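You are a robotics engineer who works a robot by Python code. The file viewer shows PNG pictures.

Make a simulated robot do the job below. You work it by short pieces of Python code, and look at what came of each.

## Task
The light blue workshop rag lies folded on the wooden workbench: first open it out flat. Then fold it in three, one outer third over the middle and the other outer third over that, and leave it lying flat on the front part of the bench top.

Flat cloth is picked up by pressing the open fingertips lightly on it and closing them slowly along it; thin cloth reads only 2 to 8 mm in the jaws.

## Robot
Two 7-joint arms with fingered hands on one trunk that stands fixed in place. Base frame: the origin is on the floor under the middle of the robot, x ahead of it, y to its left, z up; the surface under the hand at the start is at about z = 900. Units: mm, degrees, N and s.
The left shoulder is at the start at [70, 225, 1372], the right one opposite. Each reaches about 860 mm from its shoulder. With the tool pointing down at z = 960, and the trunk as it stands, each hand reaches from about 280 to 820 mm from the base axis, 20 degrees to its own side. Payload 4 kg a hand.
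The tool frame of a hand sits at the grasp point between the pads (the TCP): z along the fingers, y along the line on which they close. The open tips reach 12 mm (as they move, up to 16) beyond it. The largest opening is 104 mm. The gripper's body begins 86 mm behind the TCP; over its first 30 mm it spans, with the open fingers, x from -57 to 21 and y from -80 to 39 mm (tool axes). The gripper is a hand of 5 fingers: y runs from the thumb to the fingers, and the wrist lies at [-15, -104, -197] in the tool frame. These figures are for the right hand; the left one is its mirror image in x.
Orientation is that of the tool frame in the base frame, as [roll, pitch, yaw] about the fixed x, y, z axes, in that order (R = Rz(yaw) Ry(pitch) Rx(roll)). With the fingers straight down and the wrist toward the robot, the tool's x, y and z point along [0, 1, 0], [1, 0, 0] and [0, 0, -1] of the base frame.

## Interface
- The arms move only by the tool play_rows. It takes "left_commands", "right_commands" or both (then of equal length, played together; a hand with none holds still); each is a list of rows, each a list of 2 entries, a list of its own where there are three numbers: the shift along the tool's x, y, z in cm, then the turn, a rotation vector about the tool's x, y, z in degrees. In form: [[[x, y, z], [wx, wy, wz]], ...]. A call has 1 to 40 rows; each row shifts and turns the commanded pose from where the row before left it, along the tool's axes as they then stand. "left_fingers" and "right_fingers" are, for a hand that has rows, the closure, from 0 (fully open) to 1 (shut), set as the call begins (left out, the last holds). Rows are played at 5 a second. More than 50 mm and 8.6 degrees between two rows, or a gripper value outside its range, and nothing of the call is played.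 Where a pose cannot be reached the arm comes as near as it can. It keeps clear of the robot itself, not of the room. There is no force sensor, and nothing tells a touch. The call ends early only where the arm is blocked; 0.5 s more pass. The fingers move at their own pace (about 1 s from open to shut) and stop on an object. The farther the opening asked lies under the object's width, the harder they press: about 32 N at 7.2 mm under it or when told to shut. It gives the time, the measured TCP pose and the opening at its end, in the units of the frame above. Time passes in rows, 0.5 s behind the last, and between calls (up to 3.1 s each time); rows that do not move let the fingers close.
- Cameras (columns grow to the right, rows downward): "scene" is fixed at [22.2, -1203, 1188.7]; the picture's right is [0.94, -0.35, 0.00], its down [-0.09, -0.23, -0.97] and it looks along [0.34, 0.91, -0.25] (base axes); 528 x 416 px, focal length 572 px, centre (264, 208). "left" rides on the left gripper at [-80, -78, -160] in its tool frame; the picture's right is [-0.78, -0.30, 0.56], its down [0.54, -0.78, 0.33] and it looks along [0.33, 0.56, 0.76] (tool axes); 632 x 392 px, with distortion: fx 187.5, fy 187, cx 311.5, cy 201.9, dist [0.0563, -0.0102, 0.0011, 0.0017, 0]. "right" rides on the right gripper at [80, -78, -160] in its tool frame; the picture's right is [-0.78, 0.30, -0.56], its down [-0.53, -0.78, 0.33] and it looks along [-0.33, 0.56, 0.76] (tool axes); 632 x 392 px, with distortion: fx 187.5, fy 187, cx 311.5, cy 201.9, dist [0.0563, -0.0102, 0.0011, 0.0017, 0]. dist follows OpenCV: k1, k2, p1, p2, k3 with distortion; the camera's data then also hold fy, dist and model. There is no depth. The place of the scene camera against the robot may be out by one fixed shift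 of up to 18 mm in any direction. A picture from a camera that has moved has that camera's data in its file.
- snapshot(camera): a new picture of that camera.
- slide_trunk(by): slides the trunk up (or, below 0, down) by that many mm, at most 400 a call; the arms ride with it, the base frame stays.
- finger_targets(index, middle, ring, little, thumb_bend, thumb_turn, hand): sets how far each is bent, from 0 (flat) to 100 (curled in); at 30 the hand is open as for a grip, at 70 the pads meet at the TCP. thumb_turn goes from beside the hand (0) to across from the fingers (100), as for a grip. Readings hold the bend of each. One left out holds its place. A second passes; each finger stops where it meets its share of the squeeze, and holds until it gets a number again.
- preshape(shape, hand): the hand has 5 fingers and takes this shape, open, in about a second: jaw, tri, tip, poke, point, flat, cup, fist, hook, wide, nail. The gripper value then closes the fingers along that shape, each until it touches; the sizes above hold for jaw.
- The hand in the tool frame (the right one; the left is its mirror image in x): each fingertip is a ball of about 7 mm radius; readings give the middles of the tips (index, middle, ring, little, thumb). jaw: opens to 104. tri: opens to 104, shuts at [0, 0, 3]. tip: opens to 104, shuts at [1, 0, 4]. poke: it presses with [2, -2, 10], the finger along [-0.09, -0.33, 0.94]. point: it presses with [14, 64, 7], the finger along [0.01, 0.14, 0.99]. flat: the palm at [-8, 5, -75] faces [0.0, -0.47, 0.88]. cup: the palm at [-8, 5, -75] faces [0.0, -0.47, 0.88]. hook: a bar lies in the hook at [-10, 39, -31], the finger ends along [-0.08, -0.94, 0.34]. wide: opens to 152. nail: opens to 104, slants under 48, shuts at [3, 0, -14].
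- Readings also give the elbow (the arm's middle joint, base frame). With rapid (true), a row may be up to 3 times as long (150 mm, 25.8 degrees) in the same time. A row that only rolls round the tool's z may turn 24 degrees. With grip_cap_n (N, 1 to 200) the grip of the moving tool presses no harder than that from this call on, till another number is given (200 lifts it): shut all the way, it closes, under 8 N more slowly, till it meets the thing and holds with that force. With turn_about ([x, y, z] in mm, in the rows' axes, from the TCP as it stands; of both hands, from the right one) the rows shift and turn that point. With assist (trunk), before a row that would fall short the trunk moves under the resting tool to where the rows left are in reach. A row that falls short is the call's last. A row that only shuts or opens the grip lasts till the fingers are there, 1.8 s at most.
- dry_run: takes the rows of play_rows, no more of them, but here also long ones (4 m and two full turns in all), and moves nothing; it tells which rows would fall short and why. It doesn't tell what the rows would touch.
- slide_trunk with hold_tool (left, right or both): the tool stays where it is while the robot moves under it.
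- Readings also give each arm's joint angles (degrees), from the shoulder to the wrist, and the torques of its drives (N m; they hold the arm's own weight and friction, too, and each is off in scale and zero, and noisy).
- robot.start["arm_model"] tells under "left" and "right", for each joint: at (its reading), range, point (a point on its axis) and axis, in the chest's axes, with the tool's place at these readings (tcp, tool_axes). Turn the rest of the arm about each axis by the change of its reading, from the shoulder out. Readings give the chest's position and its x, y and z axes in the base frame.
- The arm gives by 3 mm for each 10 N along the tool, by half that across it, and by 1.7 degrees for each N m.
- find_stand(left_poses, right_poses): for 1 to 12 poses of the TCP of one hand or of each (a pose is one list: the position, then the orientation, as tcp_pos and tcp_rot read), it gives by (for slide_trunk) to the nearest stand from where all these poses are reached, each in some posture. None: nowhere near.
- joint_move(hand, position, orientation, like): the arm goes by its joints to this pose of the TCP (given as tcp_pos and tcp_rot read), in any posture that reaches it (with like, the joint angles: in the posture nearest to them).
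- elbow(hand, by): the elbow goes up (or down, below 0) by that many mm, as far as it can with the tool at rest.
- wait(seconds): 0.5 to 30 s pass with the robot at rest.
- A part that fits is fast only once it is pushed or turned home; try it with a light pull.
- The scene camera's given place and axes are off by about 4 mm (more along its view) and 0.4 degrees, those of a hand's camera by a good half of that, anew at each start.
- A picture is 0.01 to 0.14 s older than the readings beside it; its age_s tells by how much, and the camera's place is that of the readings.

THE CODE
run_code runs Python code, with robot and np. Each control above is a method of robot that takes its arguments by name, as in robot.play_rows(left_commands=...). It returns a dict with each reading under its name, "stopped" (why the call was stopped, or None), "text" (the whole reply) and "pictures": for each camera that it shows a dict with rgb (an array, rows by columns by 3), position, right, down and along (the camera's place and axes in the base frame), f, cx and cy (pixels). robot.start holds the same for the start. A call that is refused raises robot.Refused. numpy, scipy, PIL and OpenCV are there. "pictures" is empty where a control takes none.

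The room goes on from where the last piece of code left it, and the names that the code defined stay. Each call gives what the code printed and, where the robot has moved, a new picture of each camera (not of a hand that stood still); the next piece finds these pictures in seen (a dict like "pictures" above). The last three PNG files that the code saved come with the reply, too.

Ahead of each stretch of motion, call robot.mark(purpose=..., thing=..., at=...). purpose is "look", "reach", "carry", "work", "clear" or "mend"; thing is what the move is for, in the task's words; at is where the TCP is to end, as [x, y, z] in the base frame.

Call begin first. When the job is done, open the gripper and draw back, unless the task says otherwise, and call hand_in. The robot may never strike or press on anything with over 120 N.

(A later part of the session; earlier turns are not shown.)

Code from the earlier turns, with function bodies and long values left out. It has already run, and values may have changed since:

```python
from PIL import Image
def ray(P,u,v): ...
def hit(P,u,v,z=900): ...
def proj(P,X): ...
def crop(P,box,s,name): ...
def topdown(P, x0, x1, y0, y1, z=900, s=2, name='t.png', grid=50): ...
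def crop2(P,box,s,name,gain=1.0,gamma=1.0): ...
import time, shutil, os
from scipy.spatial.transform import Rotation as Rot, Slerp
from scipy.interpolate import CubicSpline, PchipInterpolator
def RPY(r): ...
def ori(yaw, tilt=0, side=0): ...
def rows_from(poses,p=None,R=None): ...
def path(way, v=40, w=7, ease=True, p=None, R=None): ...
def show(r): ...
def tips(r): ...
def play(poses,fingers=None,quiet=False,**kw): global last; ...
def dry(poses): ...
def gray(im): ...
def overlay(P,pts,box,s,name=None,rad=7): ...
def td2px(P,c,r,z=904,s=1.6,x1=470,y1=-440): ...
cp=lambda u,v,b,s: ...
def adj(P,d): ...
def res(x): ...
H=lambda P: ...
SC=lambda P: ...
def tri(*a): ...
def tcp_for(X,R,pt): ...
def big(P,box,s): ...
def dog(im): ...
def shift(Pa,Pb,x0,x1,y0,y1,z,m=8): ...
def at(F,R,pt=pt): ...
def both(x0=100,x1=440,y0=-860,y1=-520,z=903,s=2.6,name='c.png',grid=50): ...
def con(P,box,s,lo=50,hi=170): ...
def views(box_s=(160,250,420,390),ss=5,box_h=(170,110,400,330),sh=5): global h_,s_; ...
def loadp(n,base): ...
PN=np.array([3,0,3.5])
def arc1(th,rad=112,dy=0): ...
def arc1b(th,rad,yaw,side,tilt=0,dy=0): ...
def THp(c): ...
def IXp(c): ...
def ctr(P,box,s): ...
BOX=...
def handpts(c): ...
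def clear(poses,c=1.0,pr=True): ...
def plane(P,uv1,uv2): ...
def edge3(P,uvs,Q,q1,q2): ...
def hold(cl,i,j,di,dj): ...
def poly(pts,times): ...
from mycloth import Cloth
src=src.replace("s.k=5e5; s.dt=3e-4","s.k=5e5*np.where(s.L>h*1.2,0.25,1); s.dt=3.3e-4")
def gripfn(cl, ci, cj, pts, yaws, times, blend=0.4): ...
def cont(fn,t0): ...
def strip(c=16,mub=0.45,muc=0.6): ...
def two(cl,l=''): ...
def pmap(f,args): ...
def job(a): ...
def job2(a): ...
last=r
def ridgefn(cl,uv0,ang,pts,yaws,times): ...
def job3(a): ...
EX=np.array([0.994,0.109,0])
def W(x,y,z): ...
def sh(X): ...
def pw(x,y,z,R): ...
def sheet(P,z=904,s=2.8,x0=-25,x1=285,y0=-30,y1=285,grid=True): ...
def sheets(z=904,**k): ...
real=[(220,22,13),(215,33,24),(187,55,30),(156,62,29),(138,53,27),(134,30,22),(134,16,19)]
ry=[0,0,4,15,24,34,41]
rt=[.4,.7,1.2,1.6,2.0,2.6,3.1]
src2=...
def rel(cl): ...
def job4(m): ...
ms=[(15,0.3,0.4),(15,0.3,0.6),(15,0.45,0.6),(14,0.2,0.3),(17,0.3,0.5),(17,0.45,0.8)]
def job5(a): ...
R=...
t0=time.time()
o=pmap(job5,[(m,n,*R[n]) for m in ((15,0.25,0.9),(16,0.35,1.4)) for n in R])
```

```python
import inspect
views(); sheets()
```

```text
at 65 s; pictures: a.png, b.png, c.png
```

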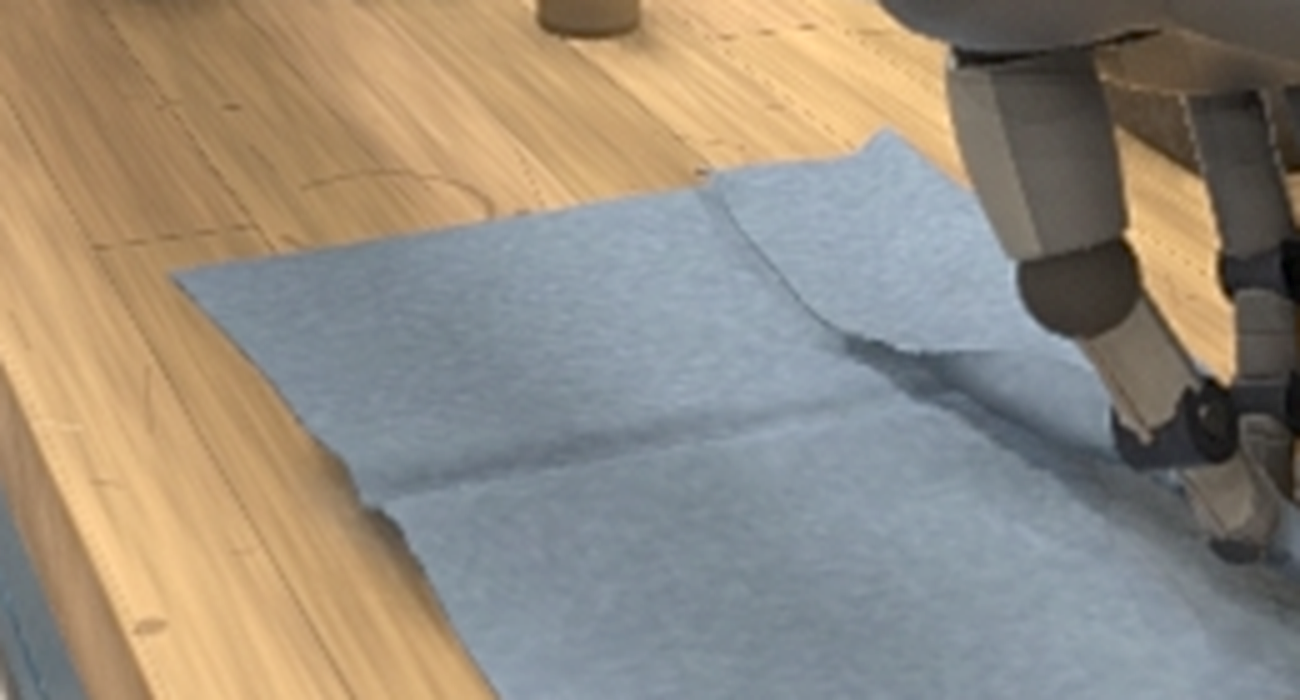

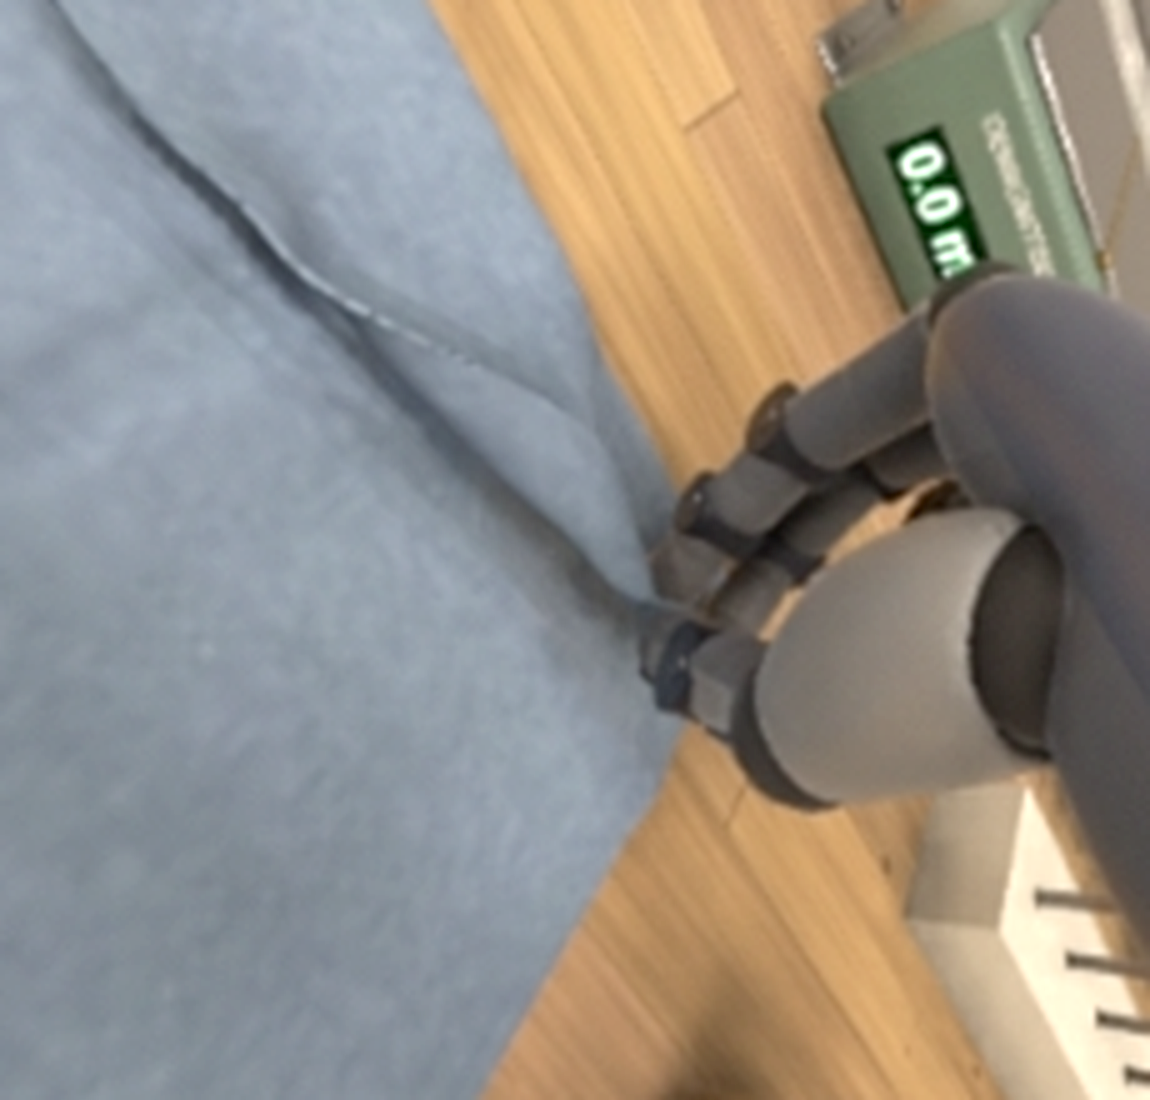

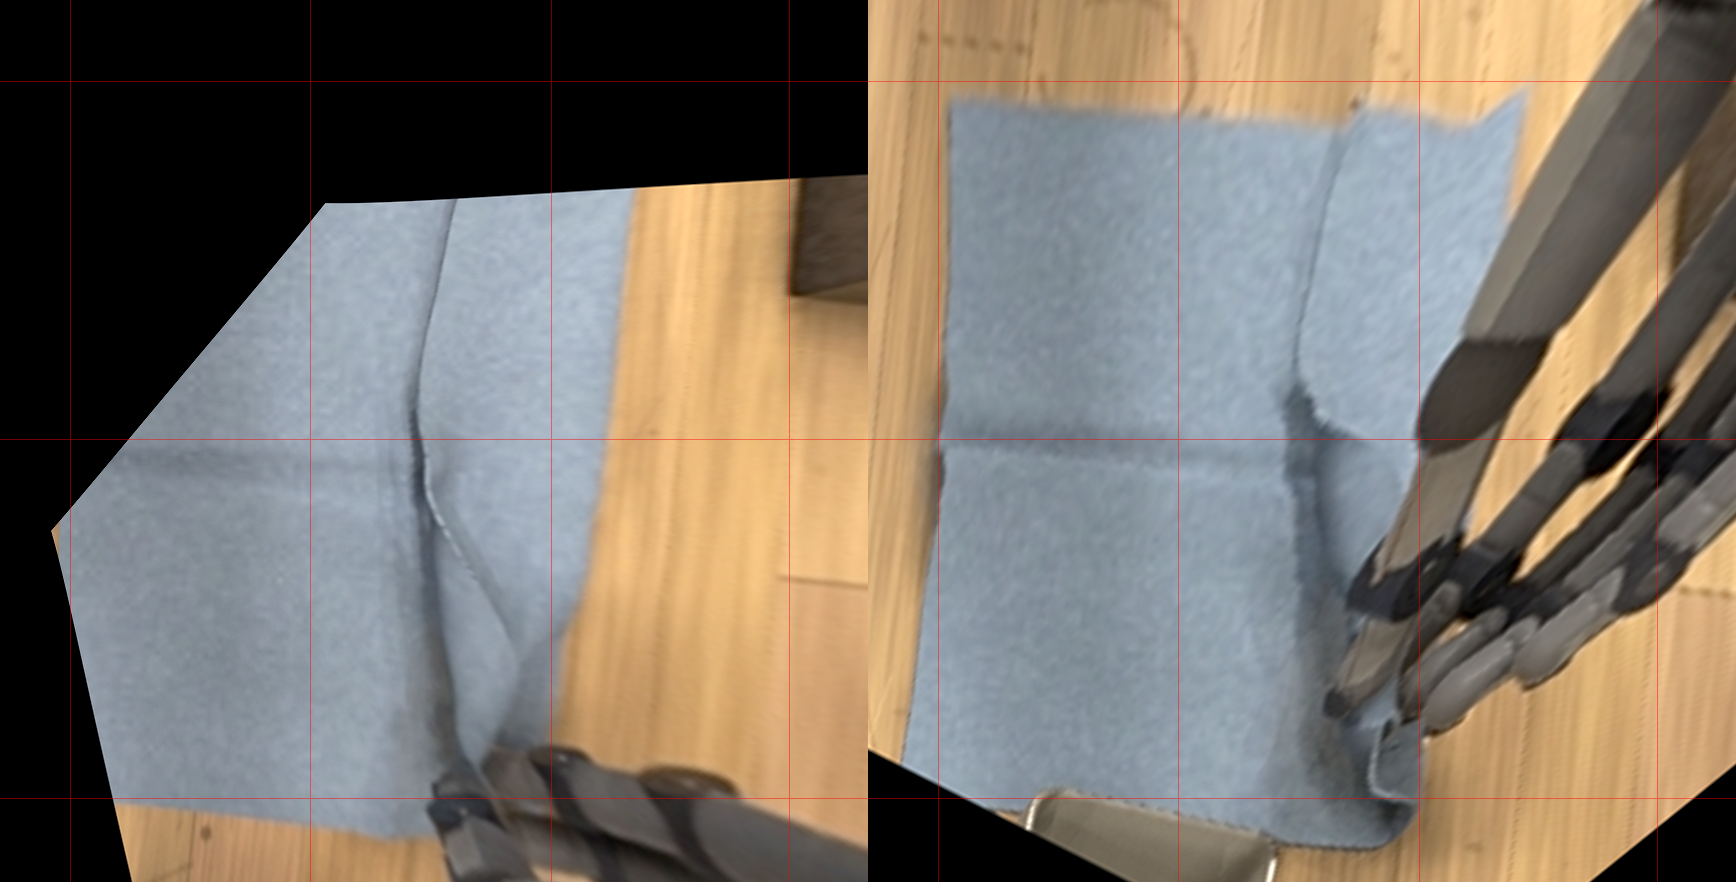

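```python
crop2(s_,(330,300,528,416),8,'a.png',1.3,0.8)
Image.fromarray(s_['rgb']).resize((1056,832),Image.LANCZOS).save('b.png')
Image.fromarray(h_['rgb']).resize((1264,784),Image.LANCZOS).save('c.png')
print([sh(t) for t in tips(last)])
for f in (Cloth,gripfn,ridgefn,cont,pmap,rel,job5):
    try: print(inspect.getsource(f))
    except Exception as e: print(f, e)
```

```text
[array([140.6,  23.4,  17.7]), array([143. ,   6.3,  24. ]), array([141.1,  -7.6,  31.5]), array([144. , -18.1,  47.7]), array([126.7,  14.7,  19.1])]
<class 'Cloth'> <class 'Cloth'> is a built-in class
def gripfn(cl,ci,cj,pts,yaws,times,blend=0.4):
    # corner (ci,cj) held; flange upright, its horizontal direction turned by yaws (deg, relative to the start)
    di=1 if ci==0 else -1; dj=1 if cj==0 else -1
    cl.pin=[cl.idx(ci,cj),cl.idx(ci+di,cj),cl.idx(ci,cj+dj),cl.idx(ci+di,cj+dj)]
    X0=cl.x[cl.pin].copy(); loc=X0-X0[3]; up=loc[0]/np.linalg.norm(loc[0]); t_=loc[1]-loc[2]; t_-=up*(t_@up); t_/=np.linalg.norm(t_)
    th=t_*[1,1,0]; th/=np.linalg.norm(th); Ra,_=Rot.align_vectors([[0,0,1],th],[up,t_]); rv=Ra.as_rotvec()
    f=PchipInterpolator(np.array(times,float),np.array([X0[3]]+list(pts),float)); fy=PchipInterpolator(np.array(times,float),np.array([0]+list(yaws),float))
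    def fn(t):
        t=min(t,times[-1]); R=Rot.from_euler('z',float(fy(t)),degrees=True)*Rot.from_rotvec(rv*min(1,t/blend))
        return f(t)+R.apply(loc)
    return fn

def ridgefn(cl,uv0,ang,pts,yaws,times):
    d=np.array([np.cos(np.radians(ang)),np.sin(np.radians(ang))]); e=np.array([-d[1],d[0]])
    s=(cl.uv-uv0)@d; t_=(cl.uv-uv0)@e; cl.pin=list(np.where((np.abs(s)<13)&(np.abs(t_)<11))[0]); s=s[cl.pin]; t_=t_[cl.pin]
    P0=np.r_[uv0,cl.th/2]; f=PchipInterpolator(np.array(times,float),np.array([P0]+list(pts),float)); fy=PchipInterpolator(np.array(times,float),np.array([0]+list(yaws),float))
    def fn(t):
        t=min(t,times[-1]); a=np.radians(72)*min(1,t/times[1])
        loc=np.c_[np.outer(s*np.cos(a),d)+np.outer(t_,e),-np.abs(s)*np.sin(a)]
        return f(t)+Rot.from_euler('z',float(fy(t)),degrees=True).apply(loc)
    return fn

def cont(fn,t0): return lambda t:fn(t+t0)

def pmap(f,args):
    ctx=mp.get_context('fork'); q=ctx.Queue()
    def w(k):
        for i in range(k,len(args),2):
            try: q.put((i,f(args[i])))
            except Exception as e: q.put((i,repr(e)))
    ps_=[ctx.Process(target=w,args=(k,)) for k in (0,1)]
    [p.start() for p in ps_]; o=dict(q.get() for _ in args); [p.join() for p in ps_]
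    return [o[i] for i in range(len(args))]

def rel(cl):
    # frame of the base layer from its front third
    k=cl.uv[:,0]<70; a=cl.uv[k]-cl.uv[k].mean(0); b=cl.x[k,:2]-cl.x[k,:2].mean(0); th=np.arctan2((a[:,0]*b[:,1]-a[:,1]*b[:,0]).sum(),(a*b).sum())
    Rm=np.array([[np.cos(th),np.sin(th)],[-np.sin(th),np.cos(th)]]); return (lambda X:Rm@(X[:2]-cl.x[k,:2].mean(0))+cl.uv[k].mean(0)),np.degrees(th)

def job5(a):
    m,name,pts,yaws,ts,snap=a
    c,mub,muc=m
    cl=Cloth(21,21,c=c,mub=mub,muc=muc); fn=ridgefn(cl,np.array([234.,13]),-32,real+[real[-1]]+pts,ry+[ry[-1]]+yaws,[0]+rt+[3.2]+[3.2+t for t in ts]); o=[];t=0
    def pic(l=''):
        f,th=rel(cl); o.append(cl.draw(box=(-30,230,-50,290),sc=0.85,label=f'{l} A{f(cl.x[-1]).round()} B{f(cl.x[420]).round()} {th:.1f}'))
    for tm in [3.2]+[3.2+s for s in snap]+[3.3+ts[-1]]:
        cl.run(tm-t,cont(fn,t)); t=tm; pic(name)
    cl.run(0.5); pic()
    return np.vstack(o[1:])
at 65 s; pictures: a.png, b.png, c.png
```

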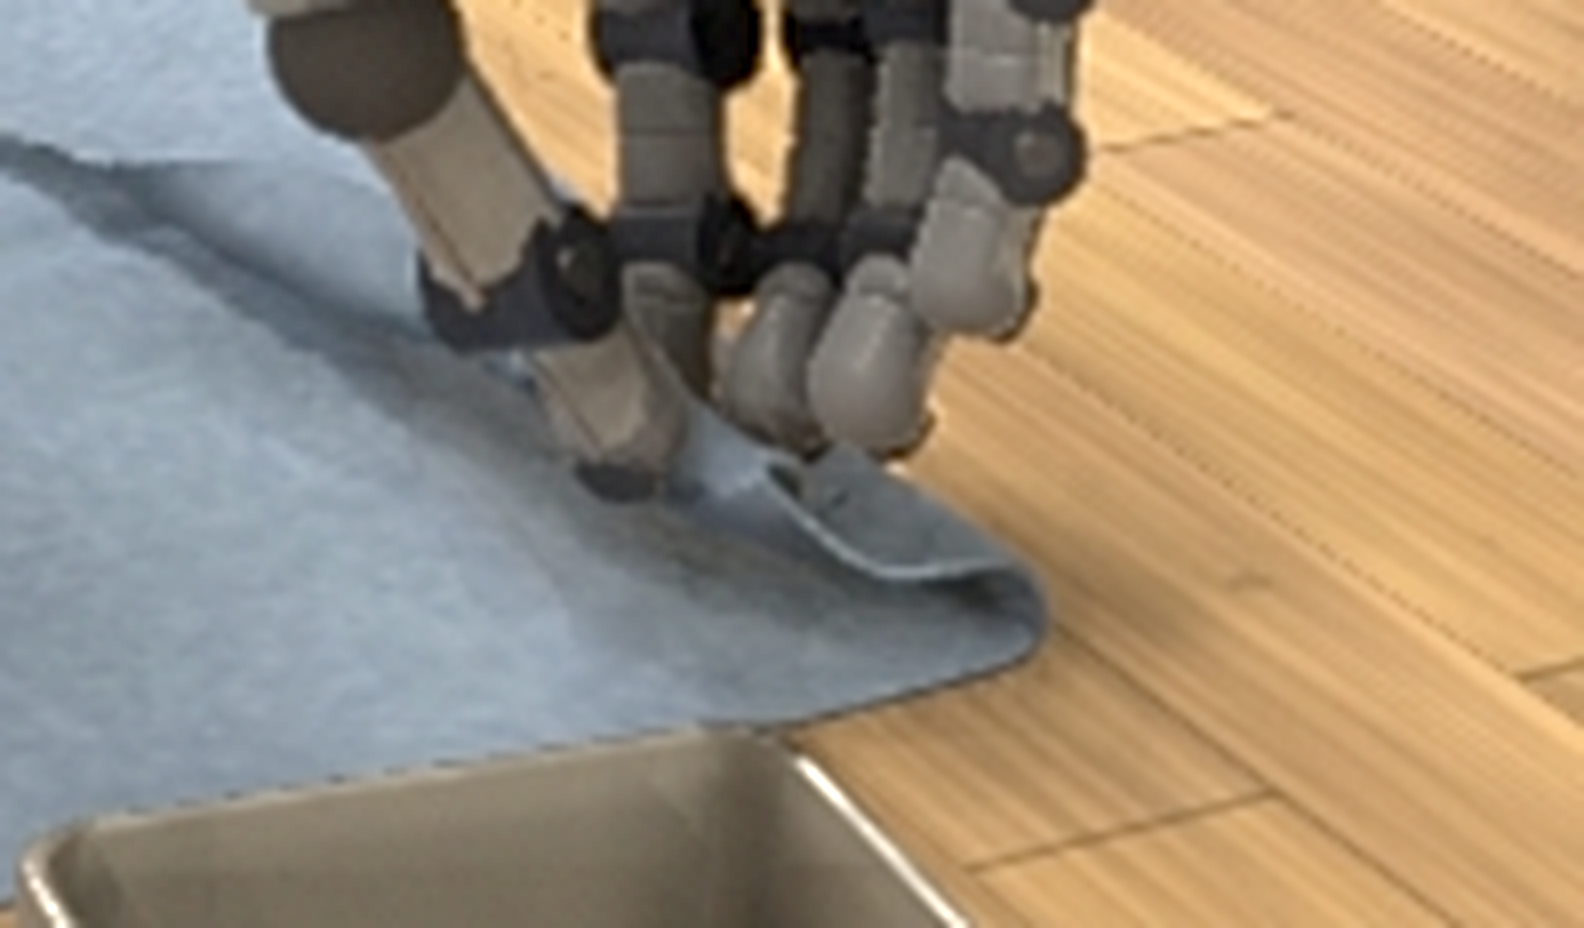

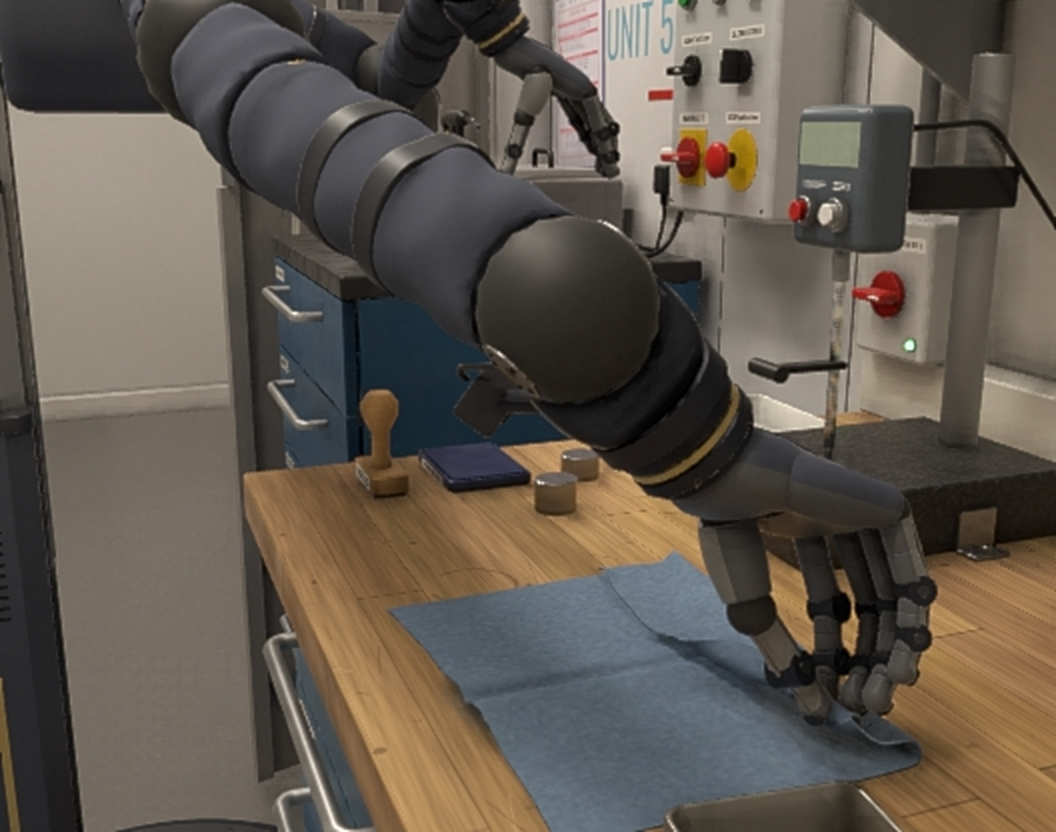

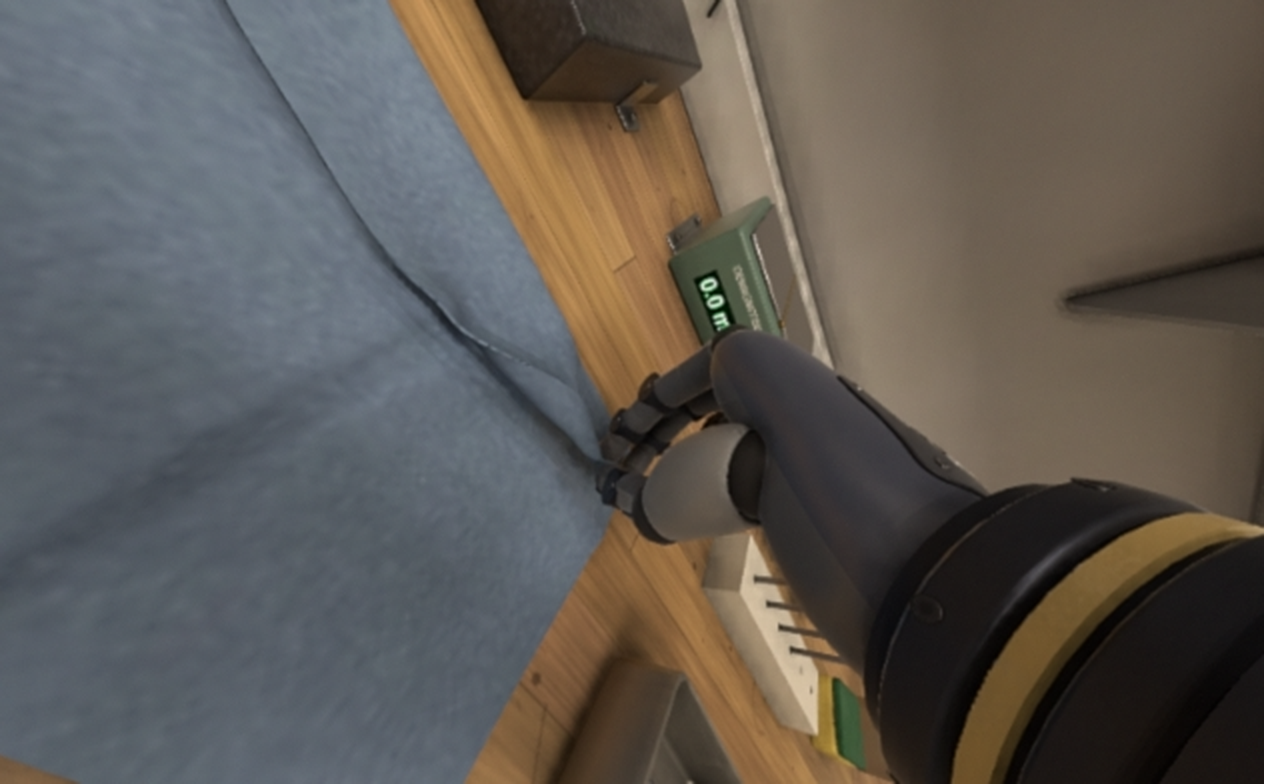

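```python
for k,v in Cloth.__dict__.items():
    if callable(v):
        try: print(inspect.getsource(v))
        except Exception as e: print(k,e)
print(real,ry,rt)
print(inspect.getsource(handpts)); print(BOX)
import os,shutil; print(os.cpu_count(), shutil.which('gcc'), shutil.which('cc'))
try:
    import numba; print('numba')
except Exception as e: print(e)
```

```text
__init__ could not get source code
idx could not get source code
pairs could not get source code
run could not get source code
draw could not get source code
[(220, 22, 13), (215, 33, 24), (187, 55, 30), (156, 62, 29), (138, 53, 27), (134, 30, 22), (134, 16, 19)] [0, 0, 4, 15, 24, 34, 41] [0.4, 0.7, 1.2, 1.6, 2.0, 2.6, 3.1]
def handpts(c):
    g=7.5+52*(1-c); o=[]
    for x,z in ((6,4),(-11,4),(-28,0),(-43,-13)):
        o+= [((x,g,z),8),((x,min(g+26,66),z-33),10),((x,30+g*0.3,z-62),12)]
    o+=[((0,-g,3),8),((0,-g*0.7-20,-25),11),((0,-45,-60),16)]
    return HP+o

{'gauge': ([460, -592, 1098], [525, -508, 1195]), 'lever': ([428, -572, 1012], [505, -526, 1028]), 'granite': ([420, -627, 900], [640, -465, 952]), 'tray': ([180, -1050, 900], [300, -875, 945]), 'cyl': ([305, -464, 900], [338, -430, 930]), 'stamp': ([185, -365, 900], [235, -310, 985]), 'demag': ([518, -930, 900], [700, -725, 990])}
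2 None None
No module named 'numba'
at 65 s; pictures: none, as the robot has not moved
```

```python
import time,dis
cl=Cloth(21,21,c=15,mub=0.25,muc=0.9)
for k,v in cl.__dict__.items(): print(k, getattr(v,'shape',None) if hasattr(v,'shape') else (v if not isinstance(v,list) else len(v)))
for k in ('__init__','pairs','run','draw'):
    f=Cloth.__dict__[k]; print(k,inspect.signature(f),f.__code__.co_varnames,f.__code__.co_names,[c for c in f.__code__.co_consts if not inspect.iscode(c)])
import linecache
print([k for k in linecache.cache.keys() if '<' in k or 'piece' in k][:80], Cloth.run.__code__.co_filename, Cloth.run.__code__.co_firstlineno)
t=time.time(); cl.run(0.3); print(time.time()-t)
```

```text
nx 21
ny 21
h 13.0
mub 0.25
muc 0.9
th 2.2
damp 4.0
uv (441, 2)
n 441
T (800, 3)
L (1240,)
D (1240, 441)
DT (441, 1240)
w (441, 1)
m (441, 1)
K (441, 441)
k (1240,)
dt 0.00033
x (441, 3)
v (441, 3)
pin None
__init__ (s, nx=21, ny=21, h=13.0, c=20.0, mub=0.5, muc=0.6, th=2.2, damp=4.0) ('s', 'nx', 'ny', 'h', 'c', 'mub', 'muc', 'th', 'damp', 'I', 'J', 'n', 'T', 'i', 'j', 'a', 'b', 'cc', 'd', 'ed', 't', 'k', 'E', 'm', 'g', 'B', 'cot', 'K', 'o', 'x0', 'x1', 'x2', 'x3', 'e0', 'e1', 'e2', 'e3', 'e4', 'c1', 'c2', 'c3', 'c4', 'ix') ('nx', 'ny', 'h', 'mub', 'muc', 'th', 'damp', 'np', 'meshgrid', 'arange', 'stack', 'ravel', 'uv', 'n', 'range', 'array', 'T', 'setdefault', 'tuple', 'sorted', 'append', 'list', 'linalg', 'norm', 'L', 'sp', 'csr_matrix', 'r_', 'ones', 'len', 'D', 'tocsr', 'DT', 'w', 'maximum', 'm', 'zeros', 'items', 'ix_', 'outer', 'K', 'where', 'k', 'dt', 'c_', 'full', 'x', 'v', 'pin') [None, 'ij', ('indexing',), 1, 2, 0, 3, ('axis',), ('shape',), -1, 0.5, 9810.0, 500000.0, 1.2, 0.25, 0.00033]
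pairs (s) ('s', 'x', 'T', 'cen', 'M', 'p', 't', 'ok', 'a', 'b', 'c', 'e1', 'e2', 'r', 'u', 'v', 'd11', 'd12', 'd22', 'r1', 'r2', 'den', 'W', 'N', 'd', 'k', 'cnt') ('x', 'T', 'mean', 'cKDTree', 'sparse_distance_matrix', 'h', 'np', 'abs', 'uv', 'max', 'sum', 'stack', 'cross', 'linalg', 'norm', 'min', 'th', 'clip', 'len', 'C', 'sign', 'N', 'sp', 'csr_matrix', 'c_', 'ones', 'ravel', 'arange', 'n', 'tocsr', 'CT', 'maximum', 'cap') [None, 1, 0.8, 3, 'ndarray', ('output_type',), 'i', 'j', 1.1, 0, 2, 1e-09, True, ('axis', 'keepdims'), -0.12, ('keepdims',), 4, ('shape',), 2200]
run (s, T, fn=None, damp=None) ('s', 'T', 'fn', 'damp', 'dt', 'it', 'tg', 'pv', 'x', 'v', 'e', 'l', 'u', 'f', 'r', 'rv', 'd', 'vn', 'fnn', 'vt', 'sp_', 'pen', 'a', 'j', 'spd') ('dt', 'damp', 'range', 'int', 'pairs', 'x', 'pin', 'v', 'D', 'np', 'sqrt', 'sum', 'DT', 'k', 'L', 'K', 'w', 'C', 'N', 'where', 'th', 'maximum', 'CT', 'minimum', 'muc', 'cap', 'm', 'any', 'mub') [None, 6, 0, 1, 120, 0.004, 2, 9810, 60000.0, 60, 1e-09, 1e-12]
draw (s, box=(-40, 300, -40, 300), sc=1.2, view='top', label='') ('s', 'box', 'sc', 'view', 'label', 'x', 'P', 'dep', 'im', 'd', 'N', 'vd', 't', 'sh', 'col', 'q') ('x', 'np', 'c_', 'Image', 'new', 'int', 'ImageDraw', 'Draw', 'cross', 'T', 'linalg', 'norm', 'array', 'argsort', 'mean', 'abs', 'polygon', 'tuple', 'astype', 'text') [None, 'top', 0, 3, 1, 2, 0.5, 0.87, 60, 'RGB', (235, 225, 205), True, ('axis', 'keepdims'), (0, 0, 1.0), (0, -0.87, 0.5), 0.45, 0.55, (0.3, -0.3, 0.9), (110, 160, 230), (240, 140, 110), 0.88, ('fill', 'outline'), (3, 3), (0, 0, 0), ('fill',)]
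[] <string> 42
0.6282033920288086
at 65 s; pictures: none, as the robot has not moved
```

```python
import copy, scipy.sparse as sp
RS=Rot.from_euler('z',-np.degrees(np.arctan2(EX[1],EX[0])),degrees=True)
def samp(cl,k=3):
    rows=[];cols=[];vals=[];n=0
    B=[(i/k,j/k,1-(i+j)/k) for i in range(k+1) for j in range(k+1-i)]
    seen_=set()
    for t in cl.T:
        for b in B:
            key=tuple(np.round(np.array(b)@cl.uv[t],2))
            if key in seen_: continue
            seen_.add(key)
            for a,w_ in zip(t,b):
                if w_>1e-9: rows.append(n);cols.append(a);vals.append(w_)
            n+=1
    return sp.csr_matrix((vals,(rows,cols)),shape=(n,cl.n))
def capsules(P,R,c):
    # P: pinch point (PN) in the sheet frame, R in the base frame
    g=7.5+52*(1-c); Rs=RS*R; o=[]
    f=lambda q:P+Rs.apply(np.array(q,float)-PN)
    o.append((f((0,-g,3)),f((0,-g-10,-16)),7.2)); o.append((f((0,-g-10,-16)),f((0,-g*0.5-33,-42)),9))
    for x,z in ((6,4),(-11,4),(-28,0)):
        o.append((f((x,g,z)),f((x,g+9,z-19)),7.2)); o.append((f((x,g+9,z-19)),f((x,g*0.7+20,z-42)),8))
    return o
def runh(cl,T,hand,fn=None,mu=1.0,t0=0,S=None):
    dt=6*cl.dt; S=S_ if S is None else S; prev=hand(t0)
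    for it in range(int(T/dt)):
        t=t0+it*dt
        cl.run(dt+1e-7,None if fn is None else cont(fn,t))
        cur=hand(t+dt); X=S@cl.x; near=np.where(np.abs(X-cur[0][0]).max(1)<75)[0]; X=X[near]
        for (a,b,r),(a0,b0,_) in zip(cur,prev):
            e=b-a; u=np.clip((X-a)@e/(e@e),0,1); d=X-(a+u[:,None]*e); l=np.linalg.norm(d,axis=1); pen=r+0.8-l; k=pen>0
            if not k.any(): continue
            Sk=S[near[k]]; N=d[k]/l[k,None]; vc=((a-a0)*(1-u[k,None])+(b-b0)*u[k,None])/dt; v=Sk@cl.v-vc
            vn=(v*N).sum(1); jn=np.maximum(0,np.minimum(pen[k],3)*0.25/dt-vn); vt=v-vn[:,None]*N; st=np.linalg.norm(vt,axis=1)+1e-9
            J=jn[:,None]*N-vt*(np.minimum(st,mu*jn)/st)[:,None]
            cnt=np.maximum(1,np.asarray(Sk.sum(0)).ravel()); sc_=1/np.maximum(1,Sk@cnt*0.6)
            cl.v+=Sk.T@(J*sc_[:,None])
        prev=cur
def handfn(keys):
    ts=np.array([k[0] for k in keys],float); f=PchipInterpolator(ts,np.array([k[1] for k in keys],float)); g=PchipInterpolator(ts,np.array([list(k[2])+[k[3]] for k in keys],float))
    def st(t):
        t=np.clip(t,ts[0],ts[-1]); q=g(t); return f(t),ori(*q[:3]),q[3]
    h=lambda t:capsules(*st(t)); h.st=st
    return h
from PIL import ImageDraw
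def pic(cl,hand=None,t=0,label='',sc=1.3,box=(-30,230,-50,290)):
    f,th=rel(cl); im=Image.fromarray(np.array(cl.draw(box=box,sc=sc,label=f'{label} A{f(cl.x[-1]).round()} B{f(cl.x[420]).round()} {th:.1f}')))
    if hand is not None:
        d=ImageDraw.Draw(im)
        for a,b,r in hand(t)[::2]:
            u,v=(a[0]-box[0])*sc,(box[3]-a[1])*sc; d.ellipse([u-r*sc,v-r*sc,u+r*sc,v+r*sc],outline=(0,0,0))
    return np.array(im)
cl0=Cloth(21,21,c=15,mub=0.25,muc=0.9); S_=samp(cl0)
fn0=ridgefn(cl0,np.array([234.,13]),-32,real+[real[-1]],ry+[ry[-1]],[0]+rt+[3.4]); cl0.run(3.6,fn0)
print(cl0.x[420:].round(0).tolist())
h0=handfn([(0,(134,16,17),(107,3,-19.5),1.0),(1,(134,16,17),(107,3,-19.5),1.0)])
Image.fromarray(np.hstack([pic(cl0,h0,0,sc=2.4),np.array(cl0.draw(box=(-30,230,-50,290),sc=2.4,view='obl'))])).save('a.png')
```

```text
[[155.0, 20.0, 7.0], [147.0, 30.0, 8.0], [142.0, 41.0, 14.0], [137.0, 50.0, 22.0], [130.0, 61.0, 26.0], [124.0, 71.0, 23.0], [118.0, 83.0, 20.0], [117.0, 95.0, 15.0], [118.0, 107.0, 10.0], [120.0, 120.0, 7.0], [122.0, 132.0, 5.0], [125.0, 145.0, 4.0], [128.0, 158.0, 3.0], [131.0, 171.0, 3.0], [134.0, 183.0, 3.0], [138.0, 196.0, 3.0], [141.0, 209.0, 3.0], [144.0, 221.0, 3.0], [148.0, 234.0, 3.0], [151.0, 246.0, 3.0], [154.0, 259.0, 3.0]]
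at 65 s; pictures: a.png
```

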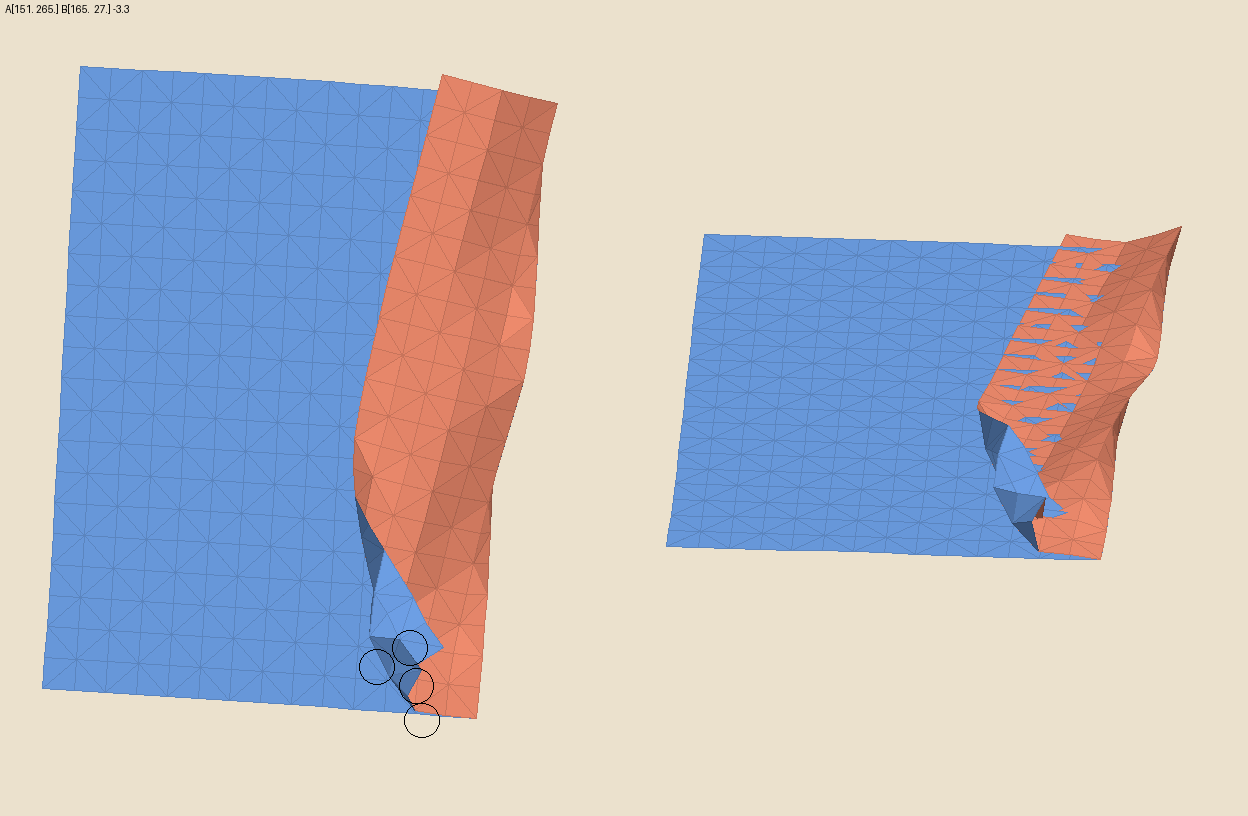

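```python
def prep(m):
    c,mub,muc=m
    cl=Cloth(21,21,c=c,mub=mub,muc=muc)
    rr=real[:-1]+[(134,16,22)]
    fn=ridgefn(cl,np.array([234.,13]),-32,rr+[rr[-1]],ry+[ry[-1]],[0]+rt+[3.4]); cl.run(3.4,fn)
    h=handfn([(0,(134,16,34),(107,3,-19.5),0.6),(0.3,(134,16,20),(107,3,-19.5),0.75),(0.6,(134,16,18),(107,3,-19.5),0.95)])
    runh(cl,0.7,h,fn=lambda t:fn(3.4),mu=0.1)
    return cl
MS=[(15,0.25,0.9),(17,0.3,0.9)]
preps=pmap(prep,MS)
def job6(a):
    mi,name,keys,snaps,mu=a
    cl=copy.deepcopy(preps[mi]); cl.pin=None; h=handfn([(0,(134,16,18),(107,3,-19.5),0.95)]+keys); t=0; o=[]
    for s in snaps:
        runh(cl,s-t,h,t0=t,mu=mu); t=s; o.append(pic(cl,h,t,name,sc=1.1))
    return np.hstack(o),cl
K1=[(0.4,(134,16,18),(107,3,-19.5),0.8),(1.0,(140,70,16),(100,12,-17),0.8),(1.6,(152,130,15),(92,18,-15),0.8),(2.1,(158,165,14),(88,18,-15),0.8)]
K2=[(0.4,(126,16,18),(107,3,-19.5),0.75),(1.0,(136,70,16),(100,12,-17),0.75),(1.6,(152,130,15),(92,18,-15),0.75),(2.1,(158,165,14),(88,18,-15),0.75)]
t=time.time()
res=pmap(job6,[(0,'K1',K1,[0.05,0.5,1.0,1.6,2.1,2.6],1.0),(0,'K2',K2,[0.05,0.5,1.0,1.6,2.1,2.6],1.0)])
print(time.time()-t, [r for r in res if isinstance(r,str)])
Image.fromarray(np.vstack([r[0] for r in res])).save('a.png')
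```

```text
Traceback (most recent call last):
  File "code71", line 10, in <module>
    preps=pmap(prep,MS)
  File "code46", line 10, in pmap
    [p.start() for p in ps_]; o=dict(q.get() for _ in args); [p.join() for p in ps_]
                                ~~~~^^^^^^^^^^^^^^^^^^^^^^^
  File "code46", line 10, in <genexpr>
    [p.start() for p in ps_]; o=dict(q.get() for _ in args); [p.join() for p in ps_]
                                     ~~~~~^^
<run_path>.BrokenOff: this piece has run for an hour
at 65 s; pictures: none, as the robot has not moved
```

```python
import multiprocessing as mp
for p_ in mp.active_children(): p_.terminate()
def pmap(f,args,tmo=400):
    ctx=mp.get_context('fork'); q=ctx.Queue()
    def w(k):
        for i in range(k,len(args),2):
            try: q.put((i,f(args[i])))
            except Exception as e: q.put((i,repr(e)))
    ps_=[ctx.Process(target=w,args=(k,)) for k in (0,1)]
    [p.start() for p in ps_]
    try: o=dict(q.get(timeout=tmo) for _ in args)
    finally: [p.terminate() for p in ps_]
    return [o[i] for i in range(len(args))]
def mk(m,x):
    cl=Cloth(21,21,c=m[0],mub=m[1],muc=m[2]); cl.x=x.copy(); cl.v=0*x; return cl
def prep2(m): return prep(m).x
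t=time.time(); preps=pmap(prep2,MS,120); print(time.time()-t,[type(p) for p in preps])
```

```text
27.21415948867798 [<class 'numpy.ndarray'>, <class 'numpy.ndarray'>]
at 65 s; pictures: none, as the robot has not moved
```

```python
def job6(a):
    mi,name,keys,snaps,mu=a
    cl=mk(MS[mi],preps[mi]); h=handfn([(0,(134,16,18),(107,3,-19.5),0.95)]+keys); t=0; o=[]
    for s in snaps:
        runh(cl,s-t,h,t0=t,mu=mu); t=s; o.append(pic(cl,h,t,name,sc=1.1))
    return np.hstack(o),cl.x
K1=[(0.4,(134,16,18),(107,3,-19.5),0.8),(1.0,(140,70,16),(100,12,-17),0.8),(1.6,(152,130,15),(92,18,-15),0.8),(2.1,(158,165,14),(88,18,-15),0.8)]
K2=[(0.4,(126,16,18),(107,3,-19.5),0.75),(1.0,(136,70,16),(100,12,-17),0.75),(1.6,(152,130,15),(92,18,-15),0.75),(2.1,(158,165,14),(88,18,-15),0.75)]
t=time.time(); sn=[0.05,0.5,1.0,1.6,2.1,2.6]
res=pmap(job6,[(0,'K1',K1,sn,1.0),(0,'K2',K2,sn,1.0),(1,'K1',K1,sn,1.0),(1,'K2',K2,sn,1.0)])
print(time.time()-t, [r for r in res if isinstance(r,str)])
Image.fromarray(np.vstack([r[0] for r in res])).save('a.png')
```

```text
45.466174840927124 []
at 65 s; pictures: a.png
```

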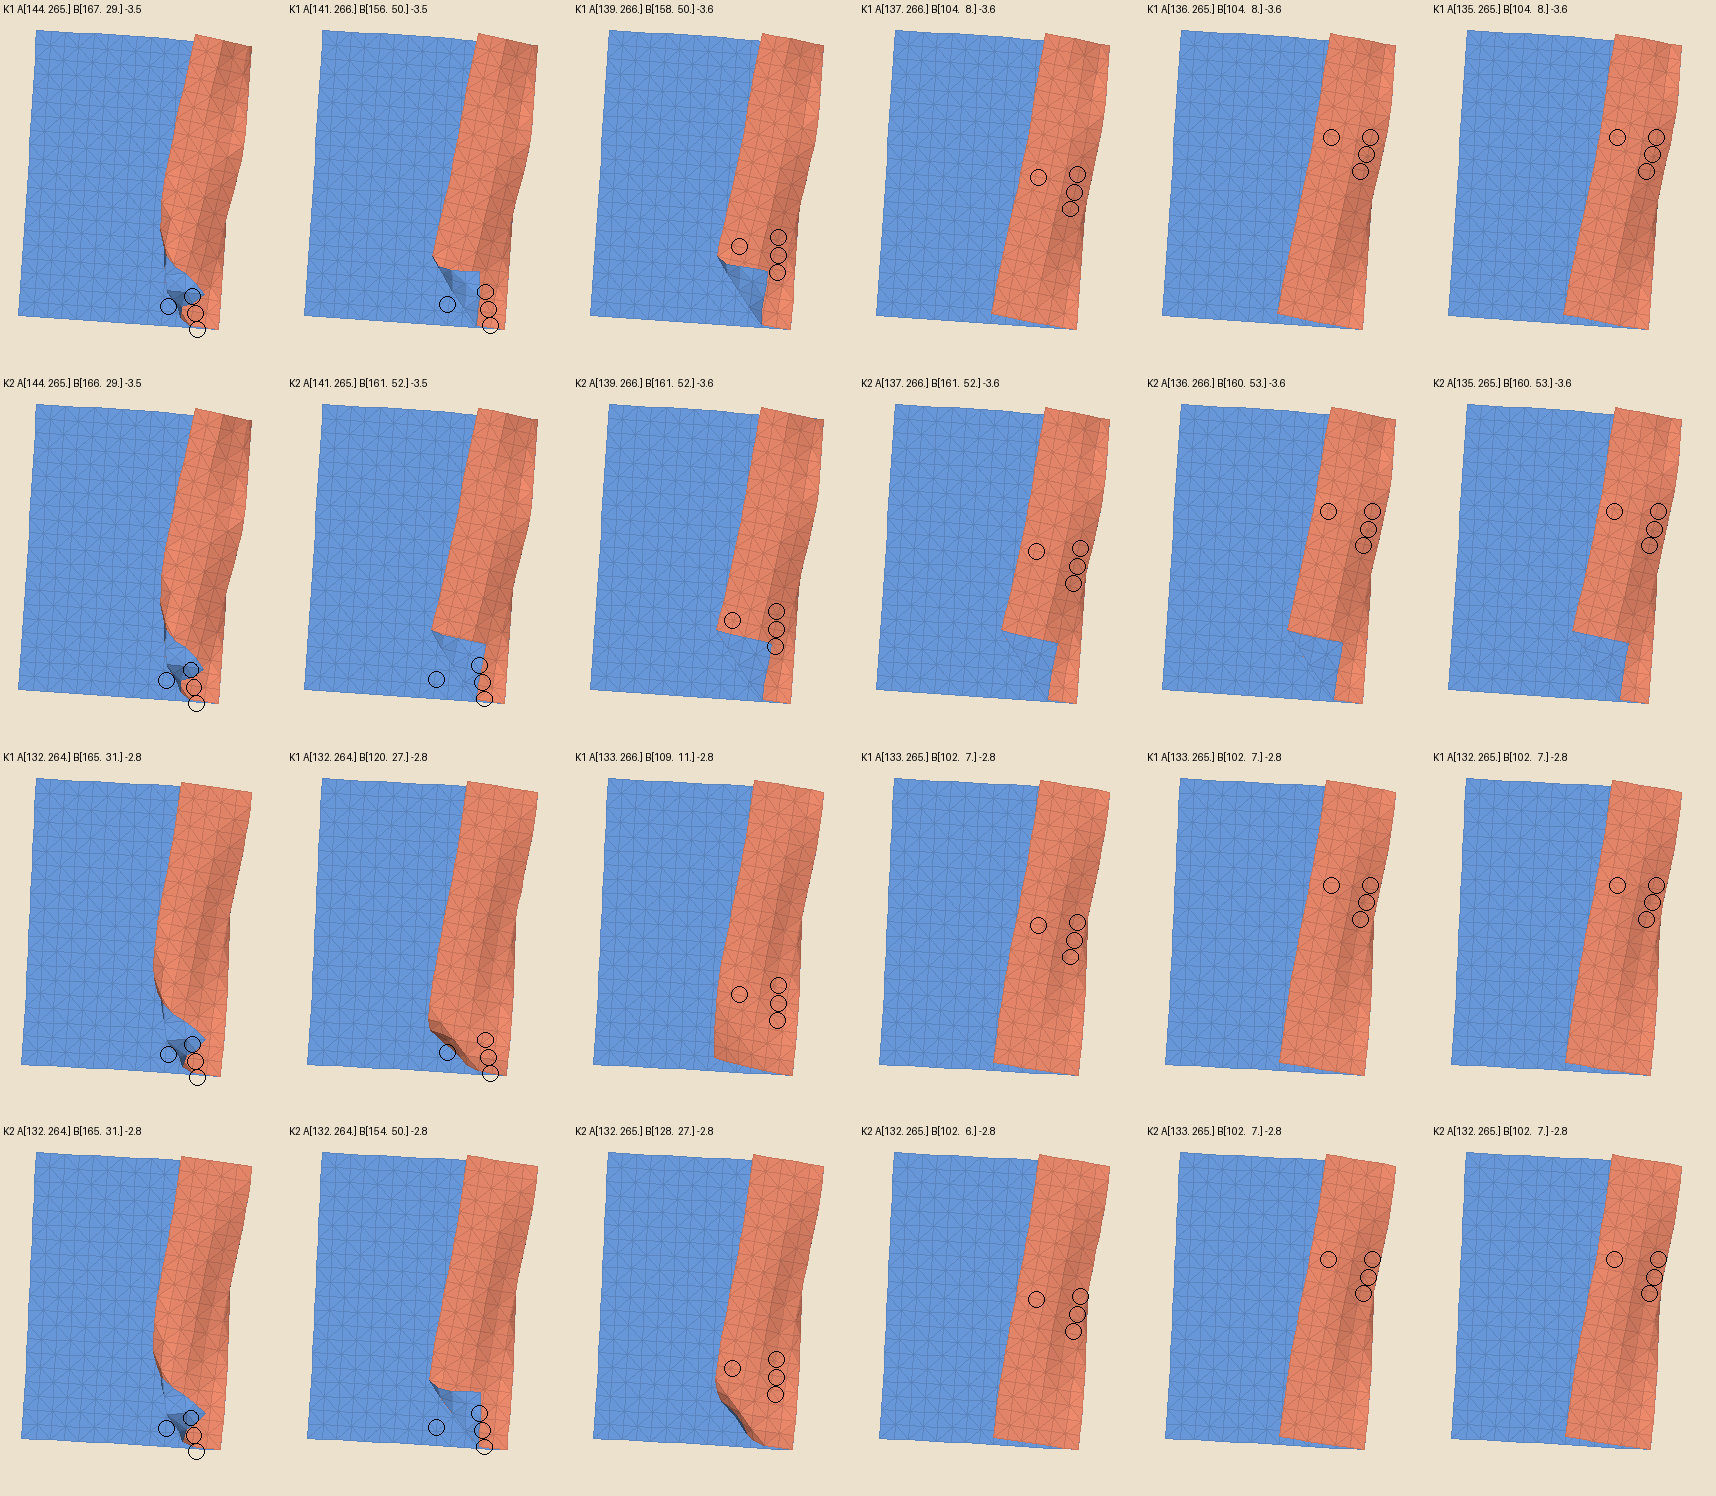

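```python
pin0=list(cl0.pin)
def holdfn(cl,h,t0,pins):
    cl.pin=list(pins); P,R,_=h.st(t0); loc=(RS*R).inv().apply(cl.x[cl.pin]-P)
    def fn(t):
        P,R,_=h.st(t); return P+(RS*R).apply(loc)
    return fn
def job7(a):
    mi,name,keys,trel,snaps,mu=a
    cl=mk(MS[mi],preps[mi]); h=handfn([(0,(134,16,18),(107,3,-19.5),0.95)]+keys); o=[]
    fn=holdfn(cl,h,0,pin0); runh(cl,trel,h,fn=fn,mu=0.2); t=trel; o.append(pic(cl,h,t,name,sc=1.1)); cl.pin=None
    for s in snaps:
        runh(cl,s-t,h,t0=t,mu=mu); t=s; o.append(pic(cl,h,t,name,sc=1.1))
    return np.hstack(o),cl.x
K3=[(0.9,(114,16,15),(100,28,-17),0.95),(1.3,(118,22,16),(98,28,-17),0.85),(1.9,(136,70,16),(94,26,-16),0.85),(2.5,(152,130,17),(90,24,-15),0.85),(3.0,(160,165,16),(88,24,-15),0.85)]
K4=[(0.9,(112,20,15),(100,28,-17),0.95),(1.3,(120,40,16),(98,28,-17),0.88),(1.7,(134,80,15),(94,26,-16),0.88),(2.1,(148,130,16),(90,24,-15),0.88),(2.6,(156,165,15),(88,24,-15),0.88)]
t=time.time(); sn=[1.3,1.7,2.1,2.6,3.2]
res=pmap(job7,[(0,'K3',K3,0.9,sn,1.0),(0,'K4',K4,0.9,sn,1.0),(1,'K3',K3,0.9,sn,1.0),(1,'K4',K4,0.9,sn,1.0)])
print(time.time()-t, [r for r in res if isinstance(r,str)])
for r in res: print(r[1][420:,2].round())
Image.fromarray(np.vstack([r[0] for r in res])).save('a.png')
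```

```text
53.730108976364136 []
[7. 6. 6. 5. 3. 3. 3. 3. 3. 3. 3. 3. 3. 3. 3. 3. 3. 3. 3. 3. 3.]
[7. 6. 6. 5. 3. 3. 3. 3. 3. 3. 3. 3. 3. 3. 3. 3. 3. 3. 3. 3. 3.]
[3. 3. 3. 3. 3. 3. 3. 3. 3. 3. 3. 3. 3. 3. 3. 3. 3. 3. 3. 3. 3.]
[3. 3. 3. 3. 3. 3. 3. 3. 3. 3. 3. 3. 3. 3. 3. 3. 3. 3. 3. 3. 3.]
at 65 s; pictures: a.png
```

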